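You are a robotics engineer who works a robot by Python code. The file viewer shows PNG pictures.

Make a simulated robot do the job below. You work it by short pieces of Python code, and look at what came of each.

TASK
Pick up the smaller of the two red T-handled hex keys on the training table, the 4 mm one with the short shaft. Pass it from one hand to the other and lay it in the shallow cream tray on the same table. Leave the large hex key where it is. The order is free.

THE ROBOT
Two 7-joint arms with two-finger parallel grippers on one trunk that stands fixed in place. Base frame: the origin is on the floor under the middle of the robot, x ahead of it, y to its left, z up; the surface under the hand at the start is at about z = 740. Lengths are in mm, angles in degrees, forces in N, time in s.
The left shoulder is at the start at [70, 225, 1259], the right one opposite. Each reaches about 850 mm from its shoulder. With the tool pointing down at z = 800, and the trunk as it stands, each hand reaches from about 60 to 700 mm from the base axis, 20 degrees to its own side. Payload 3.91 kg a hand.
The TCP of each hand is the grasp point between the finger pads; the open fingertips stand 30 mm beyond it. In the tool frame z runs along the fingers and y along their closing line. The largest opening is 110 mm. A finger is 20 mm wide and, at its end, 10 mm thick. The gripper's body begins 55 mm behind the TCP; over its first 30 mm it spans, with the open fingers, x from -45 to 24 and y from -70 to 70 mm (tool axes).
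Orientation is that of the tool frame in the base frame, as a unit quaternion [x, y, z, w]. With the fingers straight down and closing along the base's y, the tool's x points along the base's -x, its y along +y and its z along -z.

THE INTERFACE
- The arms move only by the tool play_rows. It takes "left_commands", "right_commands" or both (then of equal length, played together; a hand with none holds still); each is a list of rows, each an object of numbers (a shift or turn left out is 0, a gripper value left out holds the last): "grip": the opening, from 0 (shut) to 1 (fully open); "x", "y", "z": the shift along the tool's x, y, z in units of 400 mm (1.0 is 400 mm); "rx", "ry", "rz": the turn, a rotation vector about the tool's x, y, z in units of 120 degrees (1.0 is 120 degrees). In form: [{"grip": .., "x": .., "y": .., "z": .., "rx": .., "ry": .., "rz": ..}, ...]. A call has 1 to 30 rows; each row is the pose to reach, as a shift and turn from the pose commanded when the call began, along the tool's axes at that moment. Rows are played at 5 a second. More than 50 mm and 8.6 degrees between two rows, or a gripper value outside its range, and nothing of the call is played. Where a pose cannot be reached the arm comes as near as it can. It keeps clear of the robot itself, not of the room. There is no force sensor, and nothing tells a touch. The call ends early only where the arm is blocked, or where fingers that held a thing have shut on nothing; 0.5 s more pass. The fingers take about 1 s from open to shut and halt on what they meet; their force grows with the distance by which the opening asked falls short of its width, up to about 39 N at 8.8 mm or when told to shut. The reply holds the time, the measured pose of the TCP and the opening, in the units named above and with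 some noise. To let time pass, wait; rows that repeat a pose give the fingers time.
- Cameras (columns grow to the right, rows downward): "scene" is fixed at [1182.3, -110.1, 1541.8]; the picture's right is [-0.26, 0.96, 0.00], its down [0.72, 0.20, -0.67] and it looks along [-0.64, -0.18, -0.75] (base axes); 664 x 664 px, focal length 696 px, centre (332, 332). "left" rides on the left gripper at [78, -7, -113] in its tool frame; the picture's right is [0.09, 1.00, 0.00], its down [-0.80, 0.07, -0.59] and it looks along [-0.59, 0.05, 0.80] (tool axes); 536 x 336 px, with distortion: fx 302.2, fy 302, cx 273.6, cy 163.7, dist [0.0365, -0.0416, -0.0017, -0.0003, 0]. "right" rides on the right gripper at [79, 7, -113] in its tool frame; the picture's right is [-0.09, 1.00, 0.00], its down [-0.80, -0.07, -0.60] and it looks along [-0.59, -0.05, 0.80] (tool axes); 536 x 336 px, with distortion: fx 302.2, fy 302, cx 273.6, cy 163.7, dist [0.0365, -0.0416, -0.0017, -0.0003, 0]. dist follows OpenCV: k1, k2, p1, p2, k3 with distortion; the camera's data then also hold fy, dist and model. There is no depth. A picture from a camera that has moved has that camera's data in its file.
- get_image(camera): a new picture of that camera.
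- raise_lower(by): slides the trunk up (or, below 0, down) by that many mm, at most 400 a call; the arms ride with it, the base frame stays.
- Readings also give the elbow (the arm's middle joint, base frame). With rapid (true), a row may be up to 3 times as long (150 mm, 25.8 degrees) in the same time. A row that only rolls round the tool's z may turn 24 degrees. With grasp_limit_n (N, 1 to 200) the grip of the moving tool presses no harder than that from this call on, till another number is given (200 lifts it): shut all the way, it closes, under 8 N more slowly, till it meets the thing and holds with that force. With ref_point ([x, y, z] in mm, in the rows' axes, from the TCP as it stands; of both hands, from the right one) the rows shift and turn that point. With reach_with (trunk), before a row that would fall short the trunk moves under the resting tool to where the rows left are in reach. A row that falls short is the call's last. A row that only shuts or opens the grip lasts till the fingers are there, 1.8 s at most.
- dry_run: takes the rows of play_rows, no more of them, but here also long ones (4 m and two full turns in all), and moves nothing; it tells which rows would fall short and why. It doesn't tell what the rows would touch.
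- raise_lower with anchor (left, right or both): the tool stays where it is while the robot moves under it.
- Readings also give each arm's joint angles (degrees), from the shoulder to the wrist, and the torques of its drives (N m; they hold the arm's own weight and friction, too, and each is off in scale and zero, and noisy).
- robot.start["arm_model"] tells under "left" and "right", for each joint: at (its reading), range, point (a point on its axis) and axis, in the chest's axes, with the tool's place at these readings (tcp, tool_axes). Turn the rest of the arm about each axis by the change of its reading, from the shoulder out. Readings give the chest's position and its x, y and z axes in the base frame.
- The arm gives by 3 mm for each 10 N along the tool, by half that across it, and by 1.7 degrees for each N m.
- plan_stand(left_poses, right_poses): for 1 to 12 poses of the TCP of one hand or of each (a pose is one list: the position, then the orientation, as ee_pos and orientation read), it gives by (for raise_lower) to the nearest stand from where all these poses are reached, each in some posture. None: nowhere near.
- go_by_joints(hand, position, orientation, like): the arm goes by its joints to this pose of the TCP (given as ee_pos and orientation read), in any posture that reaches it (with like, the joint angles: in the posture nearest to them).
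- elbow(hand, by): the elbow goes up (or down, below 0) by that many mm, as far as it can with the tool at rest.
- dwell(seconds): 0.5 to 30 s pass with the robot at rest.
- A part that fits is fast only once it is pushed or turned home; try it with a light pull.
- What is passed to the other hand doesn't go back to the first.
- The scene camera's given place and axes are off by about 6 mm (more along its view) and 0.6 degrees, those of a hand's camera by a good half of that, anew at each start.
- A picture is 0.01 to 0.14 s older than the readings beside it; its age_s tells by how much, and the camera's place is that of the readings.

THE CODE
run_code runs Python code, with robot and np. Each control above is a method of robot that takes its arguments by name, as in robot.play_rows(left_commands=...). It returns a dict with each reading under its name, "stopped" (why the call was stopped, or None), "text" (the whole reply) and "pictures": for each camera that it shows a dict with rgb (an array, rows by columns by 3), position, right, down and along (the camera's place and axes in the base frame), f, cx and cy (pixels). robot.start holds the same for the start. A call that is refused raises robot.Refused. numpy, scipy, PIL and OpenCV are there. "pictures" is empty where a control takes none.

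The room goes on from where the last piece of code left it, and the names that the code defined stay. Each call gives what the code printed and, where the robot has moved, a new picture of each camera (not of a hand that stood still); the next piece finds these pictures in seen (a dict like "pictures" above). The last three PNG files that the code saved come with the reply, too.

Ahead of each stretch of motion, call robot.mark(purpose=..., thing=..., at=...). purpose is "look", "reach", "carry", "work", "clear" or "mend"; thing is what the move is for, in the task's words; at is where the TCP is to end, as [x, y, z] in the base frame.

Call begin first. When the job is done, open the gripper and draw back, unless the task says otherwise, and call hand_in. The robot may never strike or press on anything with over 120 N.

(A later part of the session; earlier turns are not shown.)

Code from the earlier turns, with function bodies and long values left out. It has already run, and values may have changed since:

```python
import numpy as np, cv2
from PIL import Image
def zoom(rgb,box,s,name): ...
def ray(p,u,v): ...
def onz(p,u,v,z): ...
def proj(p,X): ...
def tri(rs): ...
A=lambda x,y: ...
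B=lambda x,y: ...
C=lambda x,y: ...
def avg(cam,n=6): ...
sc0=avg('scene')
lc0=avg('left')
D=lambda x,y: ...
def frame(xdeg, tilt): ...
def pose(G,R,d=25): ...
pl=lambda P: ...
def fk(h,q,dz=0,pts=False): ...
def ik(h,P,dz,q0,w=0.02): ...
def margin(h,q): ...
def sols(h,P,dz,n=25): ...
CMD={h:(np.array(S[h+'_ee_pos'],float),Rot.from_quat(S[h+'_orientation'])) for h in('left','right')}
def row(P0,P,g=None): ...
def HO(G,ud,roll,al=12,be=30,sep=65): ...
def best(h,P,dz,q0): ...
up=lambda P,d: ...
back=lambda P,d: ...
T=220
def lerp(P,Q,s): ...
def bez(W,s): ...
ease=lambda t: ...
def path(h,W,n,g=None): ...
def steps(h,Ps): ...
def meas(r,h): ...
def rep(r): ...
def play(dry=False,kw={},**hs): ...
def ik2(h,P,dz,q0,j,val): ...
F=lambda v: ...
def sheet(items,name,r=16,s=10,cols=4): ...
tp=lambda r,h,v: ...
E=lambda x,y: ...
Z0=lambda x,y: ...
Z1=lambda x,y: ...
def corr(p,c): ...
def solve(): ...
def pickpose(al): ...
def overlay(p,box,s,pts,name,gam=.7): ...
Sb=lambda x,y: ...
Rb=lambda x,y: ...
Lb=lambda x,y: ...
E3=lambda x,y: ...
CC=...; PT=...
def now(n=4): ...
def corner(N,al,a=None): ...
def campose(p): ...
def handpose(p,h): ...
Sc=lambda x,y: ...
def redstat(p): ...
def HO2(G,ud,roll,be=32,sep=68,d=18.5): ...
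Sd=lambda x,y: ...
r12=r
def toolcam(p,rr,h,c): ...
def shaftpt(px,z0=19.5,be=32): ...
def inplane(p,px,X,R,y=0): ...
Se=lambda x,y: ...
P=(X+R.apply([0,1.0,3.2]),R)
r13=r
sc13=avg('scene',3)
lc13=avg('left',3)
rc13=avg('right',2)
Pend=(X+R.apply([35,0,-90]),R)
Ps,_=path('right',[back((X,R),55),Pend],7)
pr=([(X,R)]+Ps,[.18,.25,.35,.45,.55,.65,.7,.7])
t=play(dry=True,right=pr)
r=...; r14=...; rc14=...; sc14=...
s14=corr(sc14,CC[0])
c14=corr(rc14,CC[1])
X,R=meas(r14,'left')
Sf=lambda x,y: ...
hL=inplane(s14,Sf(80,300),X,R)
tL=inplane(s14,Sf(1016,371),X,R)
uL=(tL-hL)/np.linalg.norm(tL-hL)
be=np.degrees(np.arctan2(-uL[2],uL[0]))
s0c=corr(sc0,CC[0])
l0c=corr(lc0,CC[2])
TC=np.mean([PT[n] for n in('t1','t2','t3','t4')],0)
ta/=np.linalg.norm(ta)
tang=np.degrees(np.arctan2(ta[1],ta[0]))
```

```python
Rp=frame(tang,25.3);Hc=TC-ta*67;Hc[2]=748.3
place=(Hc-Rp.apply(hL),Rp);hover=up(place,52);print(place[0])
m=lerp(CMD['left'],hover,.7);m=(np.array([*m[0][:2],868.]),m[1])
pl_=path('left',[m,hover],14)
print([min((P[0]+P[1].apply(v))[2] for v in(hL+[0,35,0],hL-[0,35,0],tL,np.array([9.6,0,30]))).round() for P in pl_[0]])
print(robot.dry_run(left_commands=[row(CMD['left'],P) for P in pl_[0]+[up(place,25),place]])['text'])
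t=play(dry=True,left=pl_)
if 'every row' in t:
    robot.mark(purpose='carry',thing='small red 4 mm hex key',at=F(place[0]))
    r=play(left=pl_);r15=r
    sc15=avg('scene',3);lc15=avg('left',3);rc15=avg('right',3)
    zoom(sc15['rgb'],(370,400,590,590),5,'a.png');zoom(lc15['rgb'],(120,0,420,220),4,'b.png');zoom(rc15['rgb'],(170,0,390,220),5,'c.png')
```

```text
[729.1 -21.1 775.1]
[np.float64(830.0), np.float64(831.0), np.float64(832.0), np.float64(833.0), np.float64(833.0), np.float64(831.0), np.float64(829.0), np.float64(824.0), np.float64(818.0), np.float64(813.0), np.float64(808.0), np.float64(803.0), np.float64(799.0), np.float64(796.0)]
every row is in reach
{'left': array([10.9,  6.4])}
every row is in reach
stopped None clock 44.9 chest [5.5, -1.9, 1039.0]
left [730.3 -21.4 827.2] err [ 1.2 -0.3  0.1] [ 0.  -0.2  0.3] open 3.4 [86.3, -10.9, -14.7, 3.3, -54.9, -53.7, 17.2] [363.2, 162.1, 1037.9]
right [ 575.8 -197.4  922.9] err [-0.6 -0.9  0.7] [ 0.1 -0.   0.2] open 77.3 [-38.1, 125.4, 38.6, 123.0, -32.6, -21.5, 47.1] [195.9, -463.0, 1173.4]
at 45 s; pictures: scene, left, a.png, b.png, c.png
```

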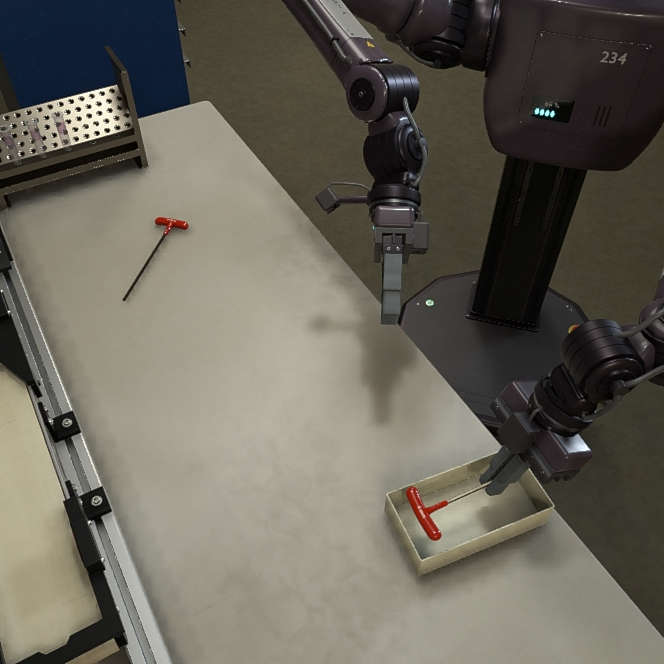

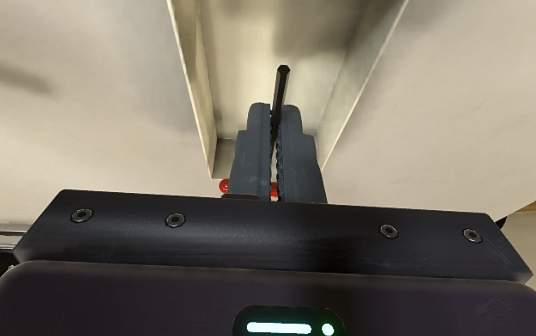

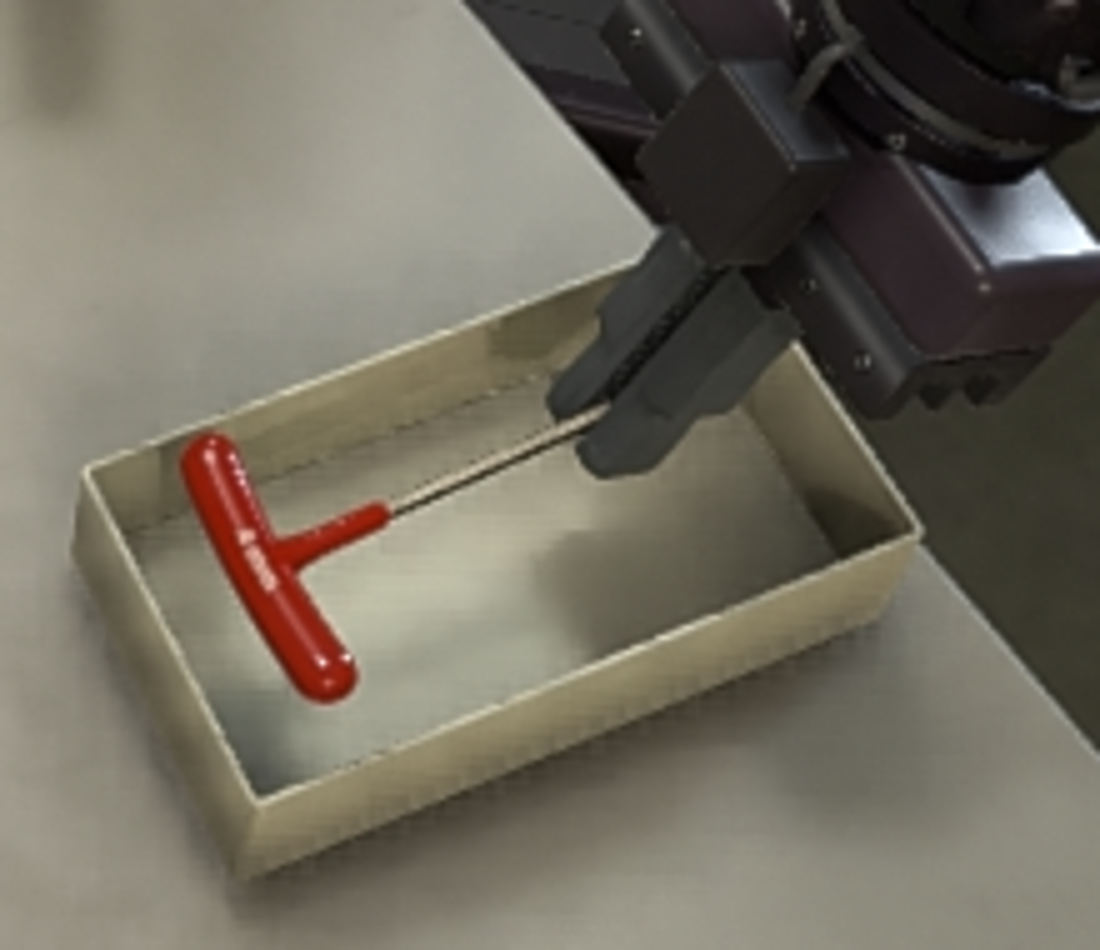

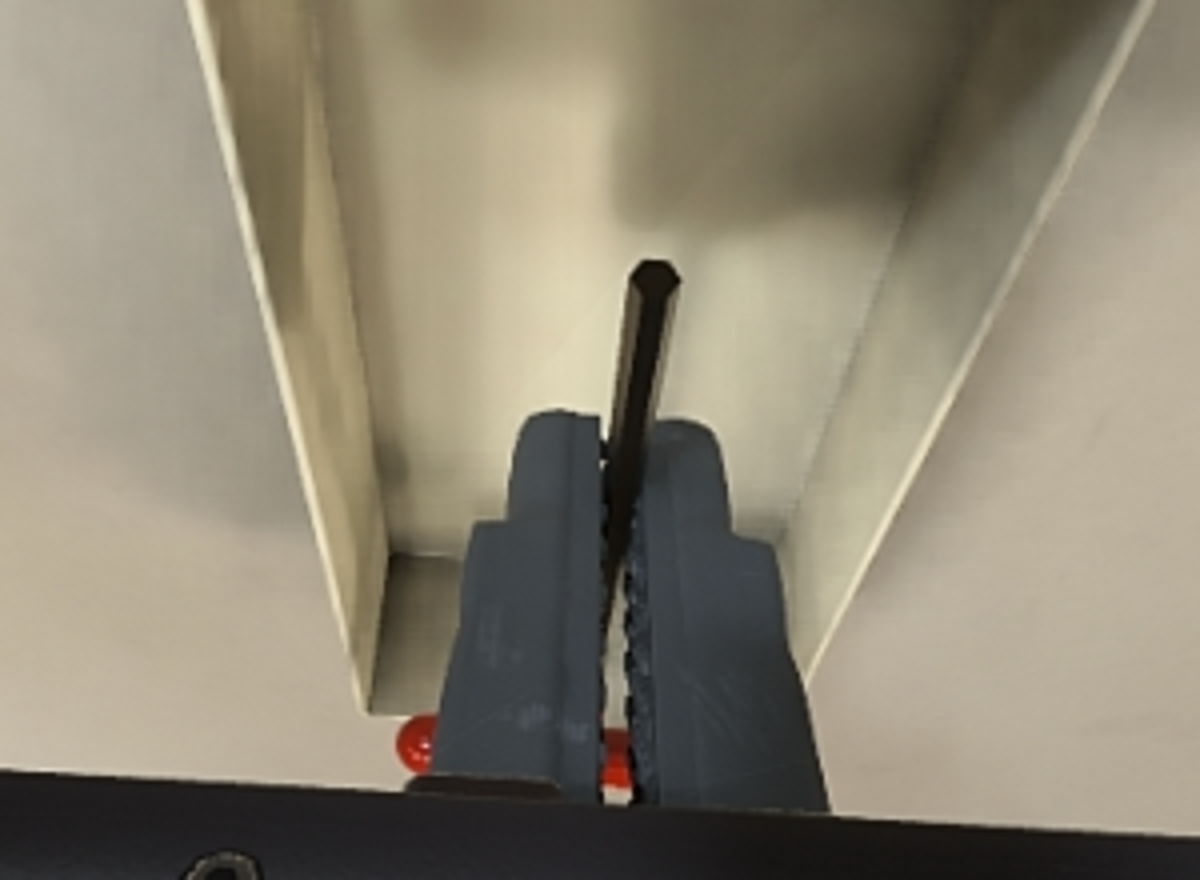

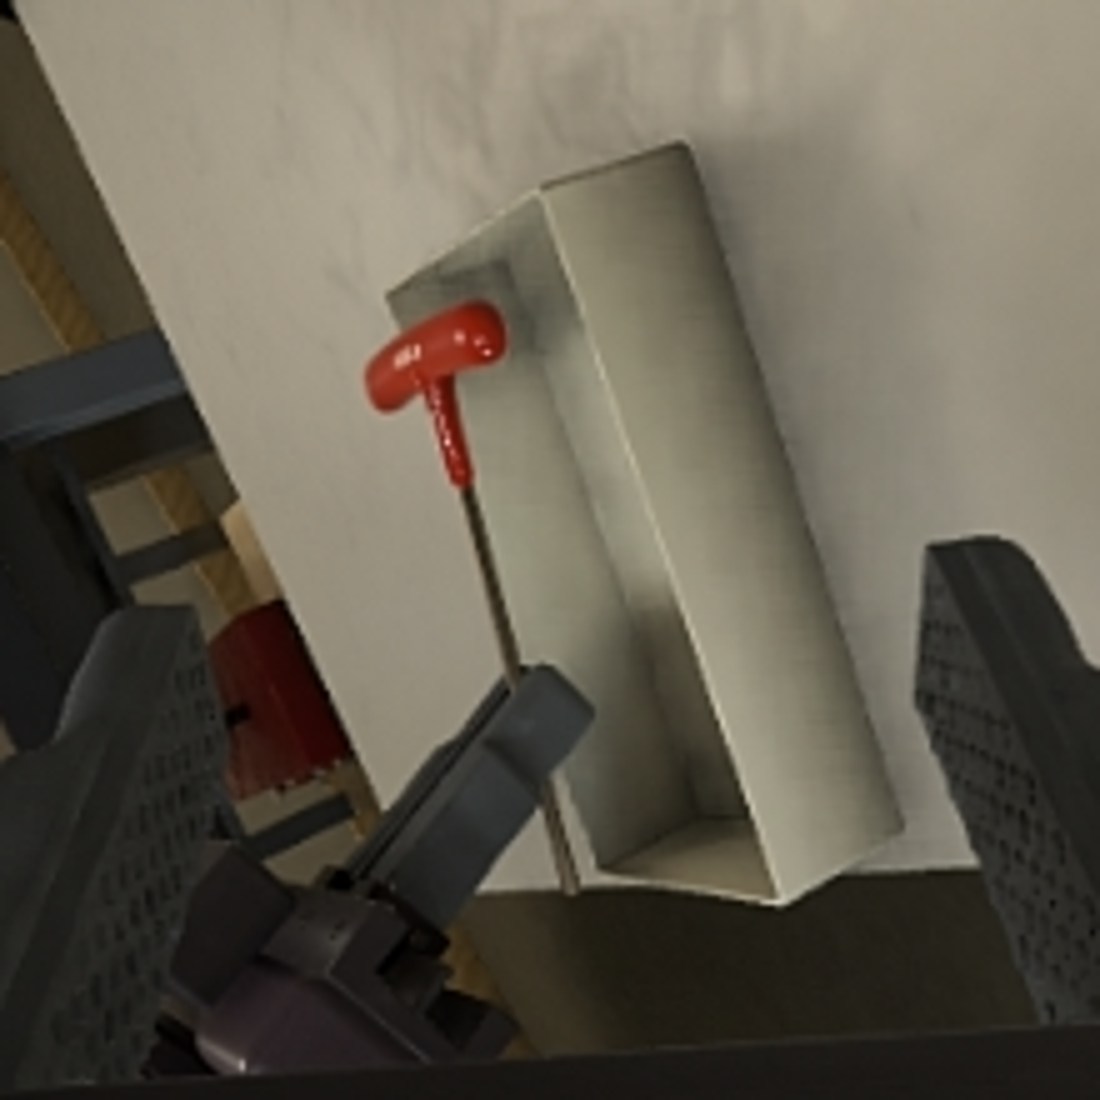

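```python
s15=corr(sc15,CC[0]);c15=corr(rc15,CC[1]);tb=np.cross([0,0,1],ta)
Sg=lambda x,y:np.array([370+x/5-.5,400+y/5-.5])
tf=lambda X:np.array([(X-TC)@ta,(X-TC)@tb,X[2]])
for n,a,b in[('endA',(209,460),(476,336)),('endB',(327,673),(388,388)),('sleeve',(388,514),(464,487)),('four',(247,537),(412,354)),('t3',(260,806),(388,295)),('t4',(87,470),(540,190)),('t2',(921,531),(598,866))]:
    X,e=tri([ray(s15,*Sg(*a)),ray(c15,*E(*b))]);print(n,tf(X),round(e[0],1))
print('model',tf(tp(r15,'left',hL)),tf(tp(r15,'left',tL)),tf(tp(r15,'left',[9.6,0,30.2])))
CMD['left']=meas(r15,'left')
pl_=path('left',[place],8);play(dry=True,left=pl_)
print(ik('left',place,-T,np.array(r15['left_joint angles'])))
```

```text
endA [-65.3  28.6 799.6] 1.5
endB [-64.2 -29.4 797.9] 1.3
sleeve [-33.4  -0.7 801.4] 1.1
four [-67.9   5.  805. ] 1.4
t3 [-88.2 -45.7 780. ] 1.0
t4 [-88.6  45.7 781.3] 1.1
t2 [ 89.4 -45.5 781.4] 0.9
model [-68.   -1.3 800.6] [ 75.1  -0.6 815.6] [ 31.4  -0.8 795.8]
{'left': array([8.5, 0.1])}
every row is in reach
(array([ 80.2, -11.7,  -9.1,   3.9, -42.1, -55.7,   3. ]), np.float64(0.022801842320500445))
at 45 s; pictures: scene
```

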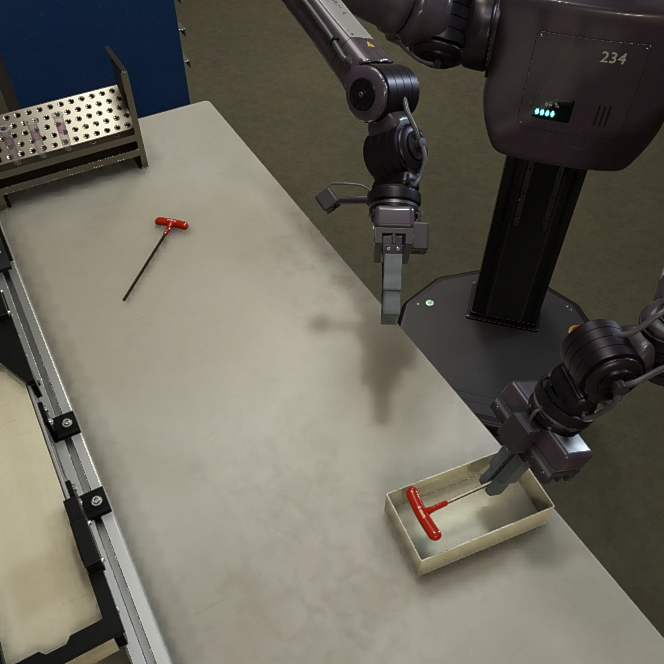

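```python
X,R=CMD['left'];Pp=(X+[0,0,-51.2],R)
pl_=path('left',[Pp],8)
robot.mark(purpose='carry',thing='small red 4 mm hex key',at=F(Pp[0]))
r=play(left=pl_);r16=r;print(r15['left_joint torques'],r16['left_joint torques'])
sc16=avg('scene',3);lc16=avg('left',3);rc16=avg('right',3)
print('model',tf(tp(r16,'left',hL)),tf(tp(r16,'left',tL)),tf(tp(r16,'left',[9.6,0,30.2])))
zoom(sc16['rgb'],(370,400,590,590),5,'a.png');zoom(lc16['rgb'],(120,0,420,220),4,'b.png');zoom(rc16['rgb'],(170,0,390,220),5,'c.png')
```

```text
stopped None clock 47.0 chest [5.3, -1.9, 1039.4]
left [729.7 -21.8 776.2] err [-0.6 -0.4  0.2] [-0.2 -0.1  0.1] open 3.4 [72.7, -10.4, -8.4, 17.9, -47.0, -61.4, 8.6] [357.7, 169.3, 970.5]
right [ 575.7 -197.5  923.2] err [-0.7 -1.   1. ] [ 0.1 -0.   0.2] open 77.3 [-38.1, 125.4, 38.6, 123.0, -32.6, -21.5, 47.1] [195.9, -463.0, 1173.4]
[25.43, 1.81, 2.05, 7.36, 0.06, 0.35, 0.22] [23.65, 0.55, 1.42, 7.57, -0.17, 0.38, 0.22]
model [-68.1  -0.7 750.1] [ 75.1   0.2 764.5] [ 31.3  -0.1 744.8]
at 47 s; pictures: scene, left, a.png, b.png, c.png
```

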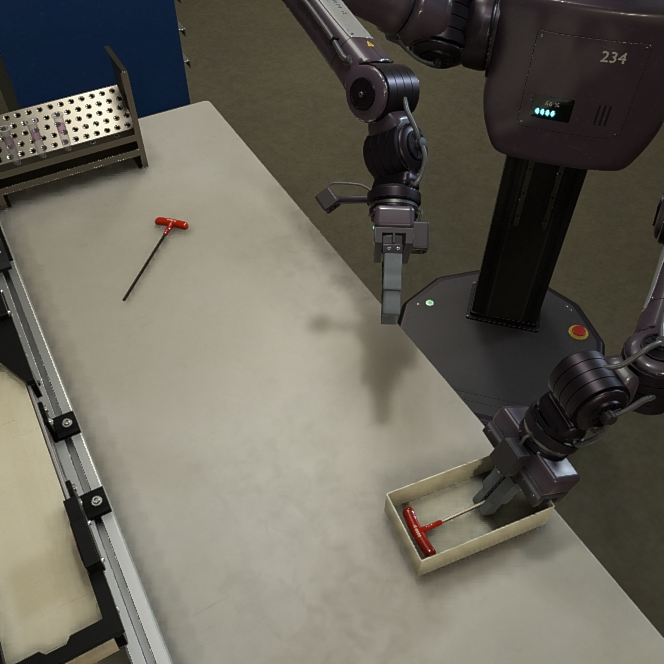

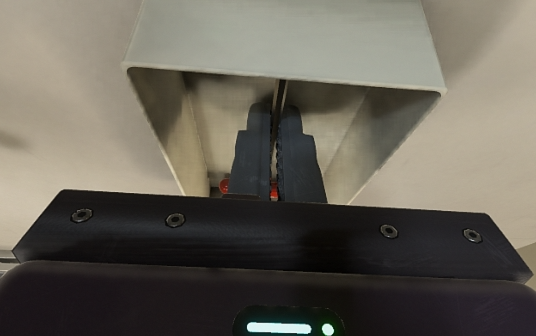

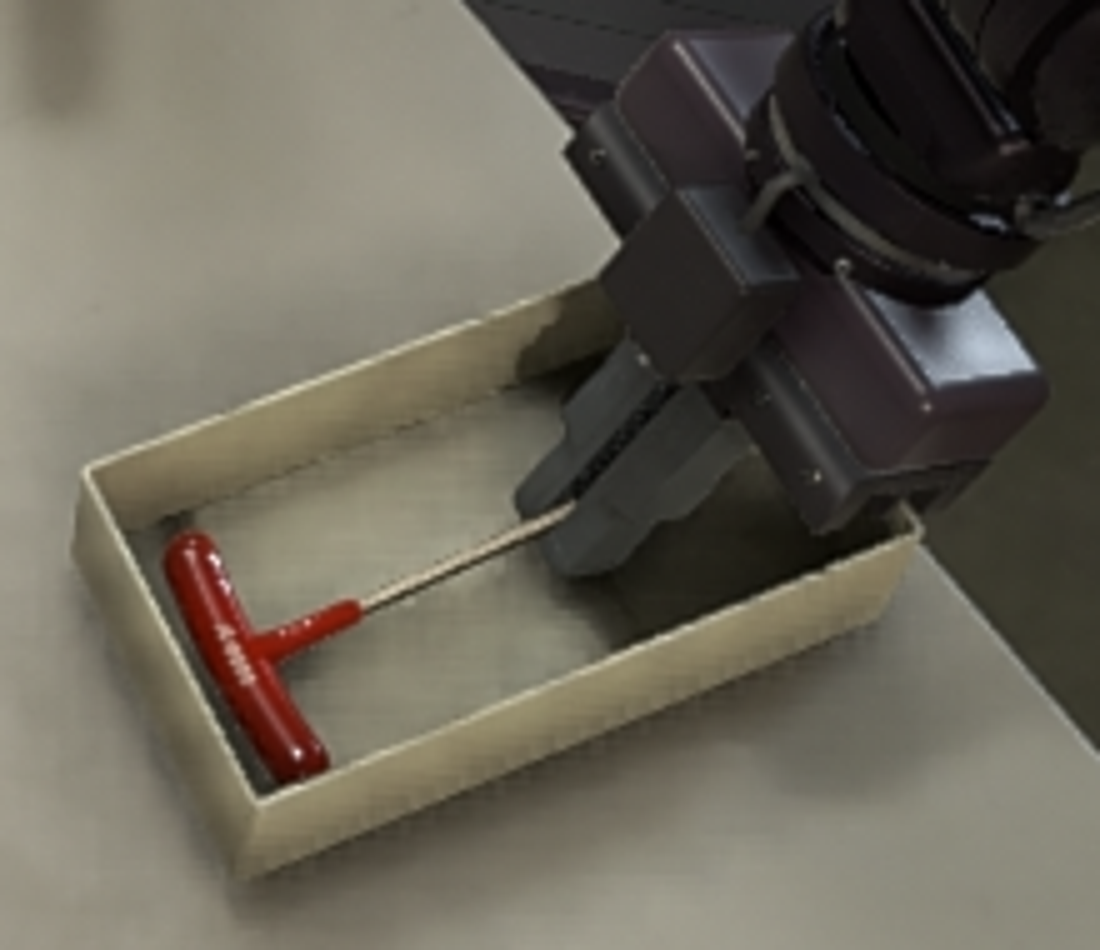

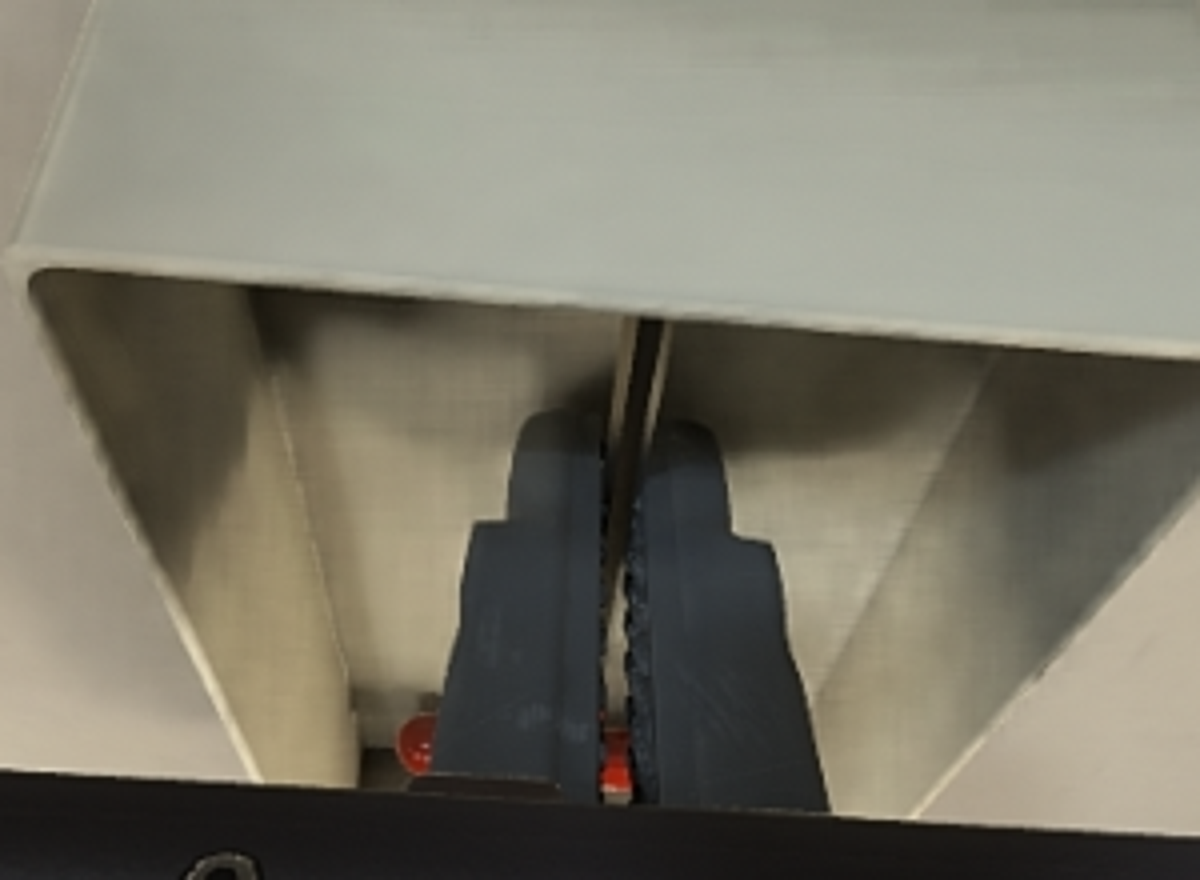

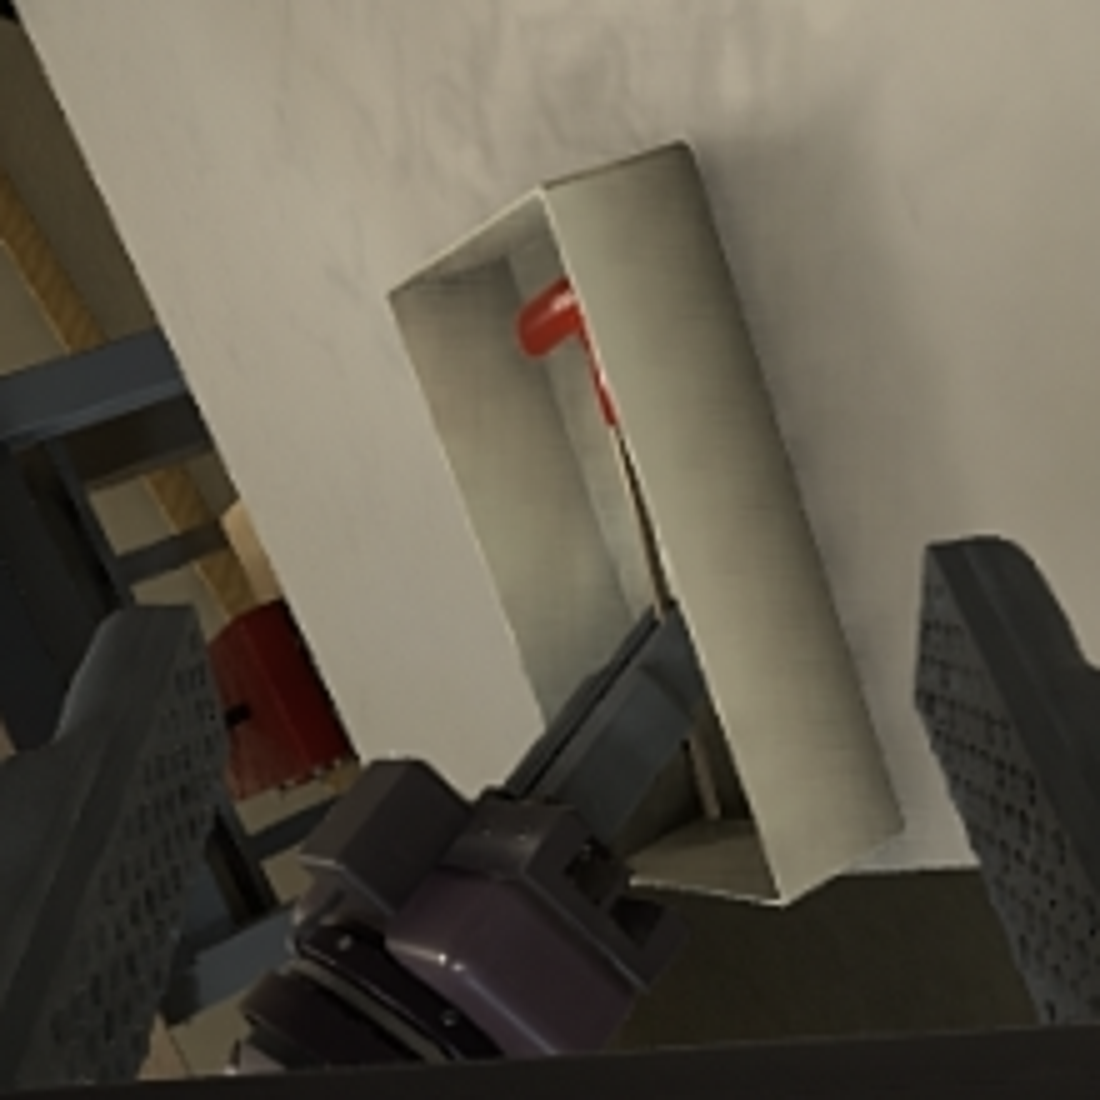

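```python
CMD['left']=meas(r16,'left');X,R=CMD['left'];Pd=(X+[0,0,-2.0],R)
Pend=(X+ta*70+[0,0,130],R)
n=9;Ps=[bez([Pd,(X+ta*18+[0,0,70],R),Pend],ease((i+1)/n)) for i in range(n)]
pl_=([Pd,Pd]+Ps,[0.,.16]+[.16,.16,.16,.16,.25,.4,.55,.7,.7])
t=play(dry=True,left=pl_)
if 'every row' in t:
    robot.mark(purpose='clear',thing='small red 4 mm hex key',at=F(Pend[0]))
    r=play(left=pl_);r17=r
    sc17=avg('scene',4);rc17=avg('right',3)
    zoom(sc17['rgb'],(370,430,570,590),5,'a.png');zoom(rc17['rgb'],(170,0,390,220),5,'b.png')
    Image.fromarray(np.clip(np.abs(sc17['rgb']-sc0['rgb'])*3,0,255).astype(np.uint8)).save('c.png')
```

```text
{'left': array([21.9,  0. ])}
left hand would fall short: row 11 (row 11: the arm would meet the robot's body; short by 10.0 mm and 0.0 degrees; another posture of the arm reaches the last pose; with reach_with the robot looks for a place from which the rows are in reach)
at 47 s; pictures: scene
```

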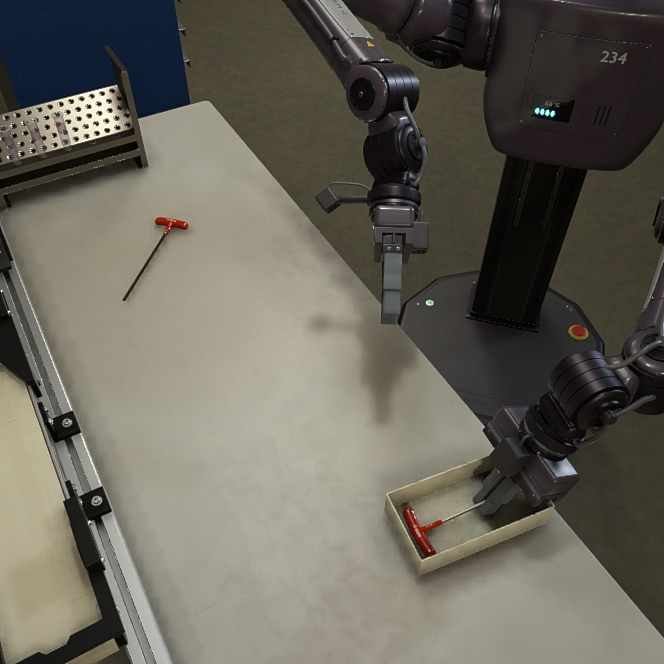

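```python
Pend=(X+[-15,75,125],frame(tang+6,36))
n=9;Ps=[bez([Pd,(X+ta*15+[0,0,75],R),Pend],ease((i+1)/n)) for i in range(n)]
print([tf(P[0]+P[1].apply([9.6,0,30])).round() for P in Ps])
pl_=([Pd,Pd]+Ps,[0.,.16]+[.16,.16,.16,.16,.25,.4,.55,.7,.7])
t=play(dry=True,left=pl_)
if 'every row' in t:
    robot.mark(purpose='clear',thing='small red 4 mm hex key',at=F(Pend[0]))
    r=play(left=pl_);r17=r
    sc17=avg('scene',4);rc17=avg('right',3)
    zoom(sc17['rgb'],(370,430,570,590),5,'a.png');zoom(rc17['rgb'],(170,0,390,220),5,'b.png')
    Image.fromarray(np.clip(np.abs(sc17['rgb']-sc0['rgb'])*3,0,255).astype(np.uint8)).save('c.png')
```

```text
[array([ 33.,  -0., 752.]), array([ 37.,  -1., 767.]), array([ 43.,  -3., 785.]), array([ 50.,  -6., 804.]), array([ 59., -12., 823.]), array([ 70., -18., 840.]), array([ 80., -25., 854.]), array([ 89., -31., 865.]), array([ 94., -35., 871.])]
{'left': array([21.8,  2.3])}
every row is in reach
stopped None clock 50.7 chest [5.4, -1.6, 1039.3]
left [715.6  51.2 902.6] err [ 0.9 -2.   1.4] [ 0.1  0.1 -0.4] open 77.4 [68.7, -4.9, 7.3, 44.7, -80.8, -72.9, 37.7] [355.0, 203.0, 948.5]
right [ 575.9 -197.5  923.2] err [-0.5 -1.   1. ] [ 0.1 -0.   0.2] open 77.3 [-38.1, 125.3, 38.5, 123.0, -32.6, -21.5, 47.0] [192.3, -464.6, 1172.2]
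at 51 s; pictures: scene, left, a.png, b.png, c.png
```

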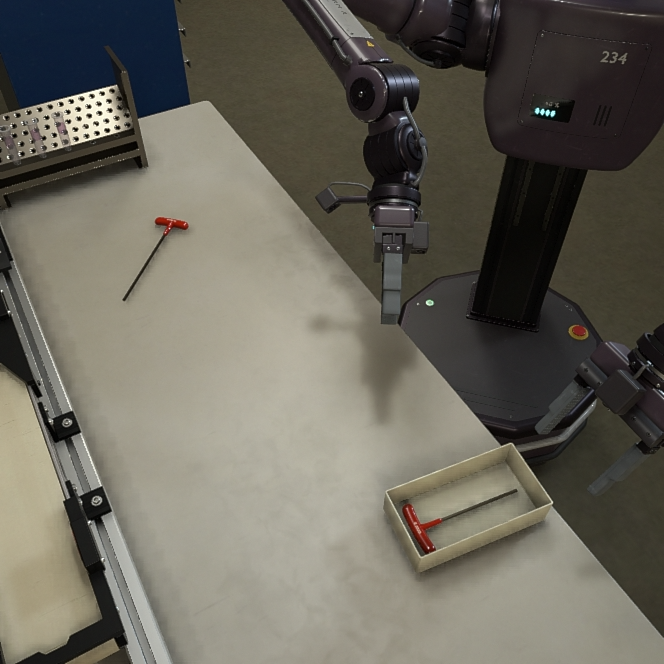

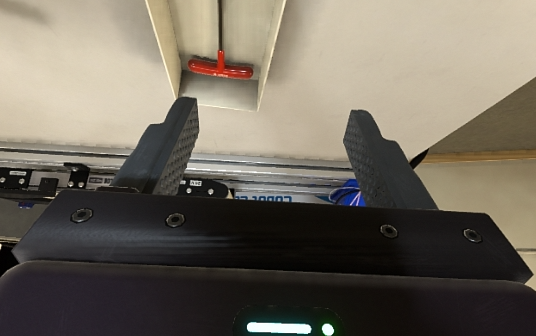

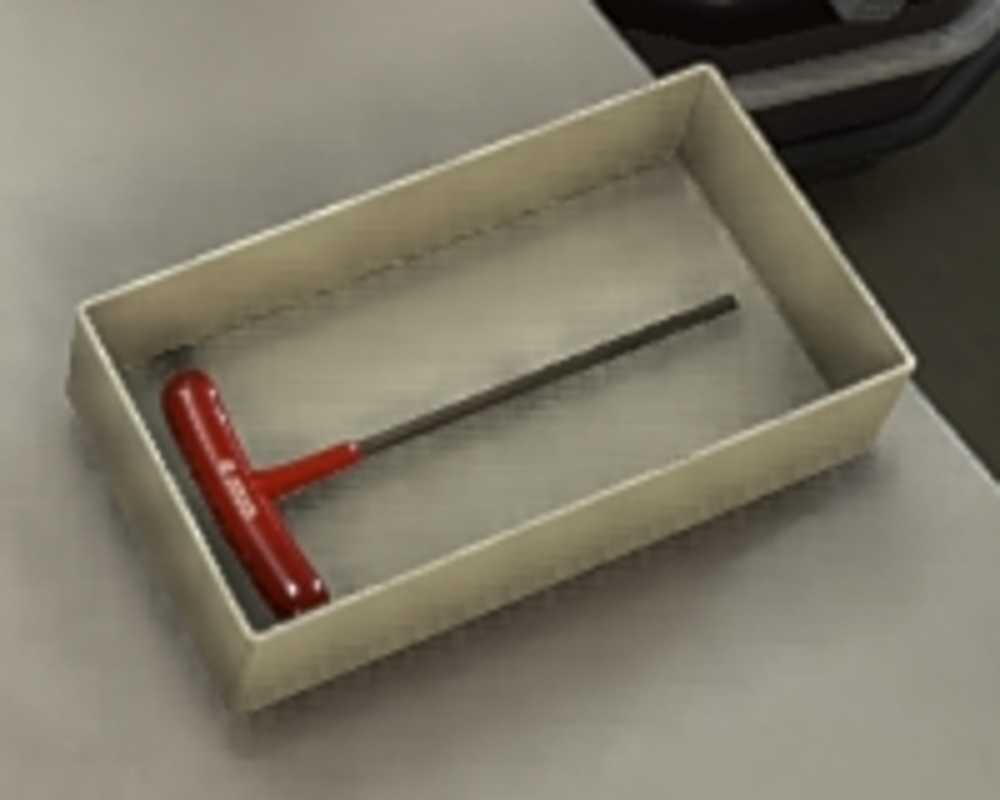

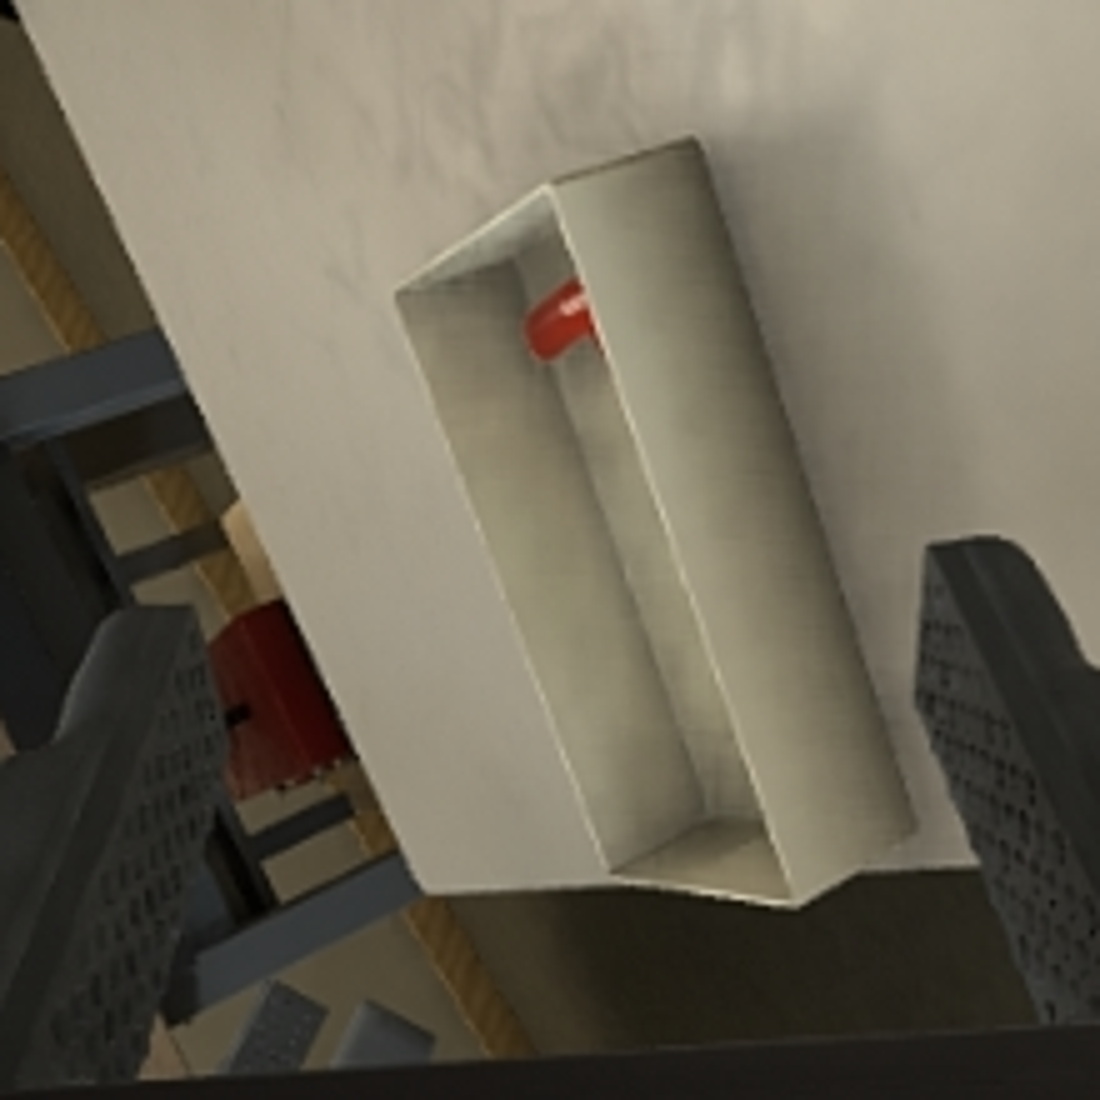

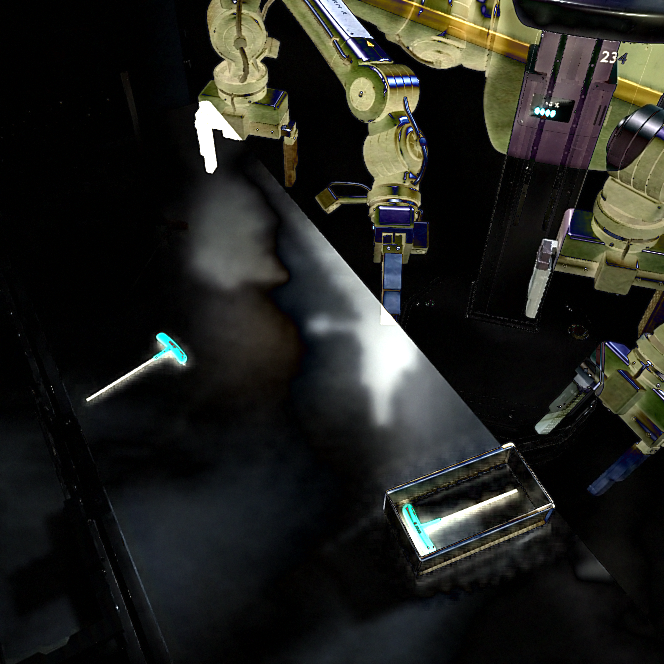

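Request:
hand_in()

```text
Handed in.
```

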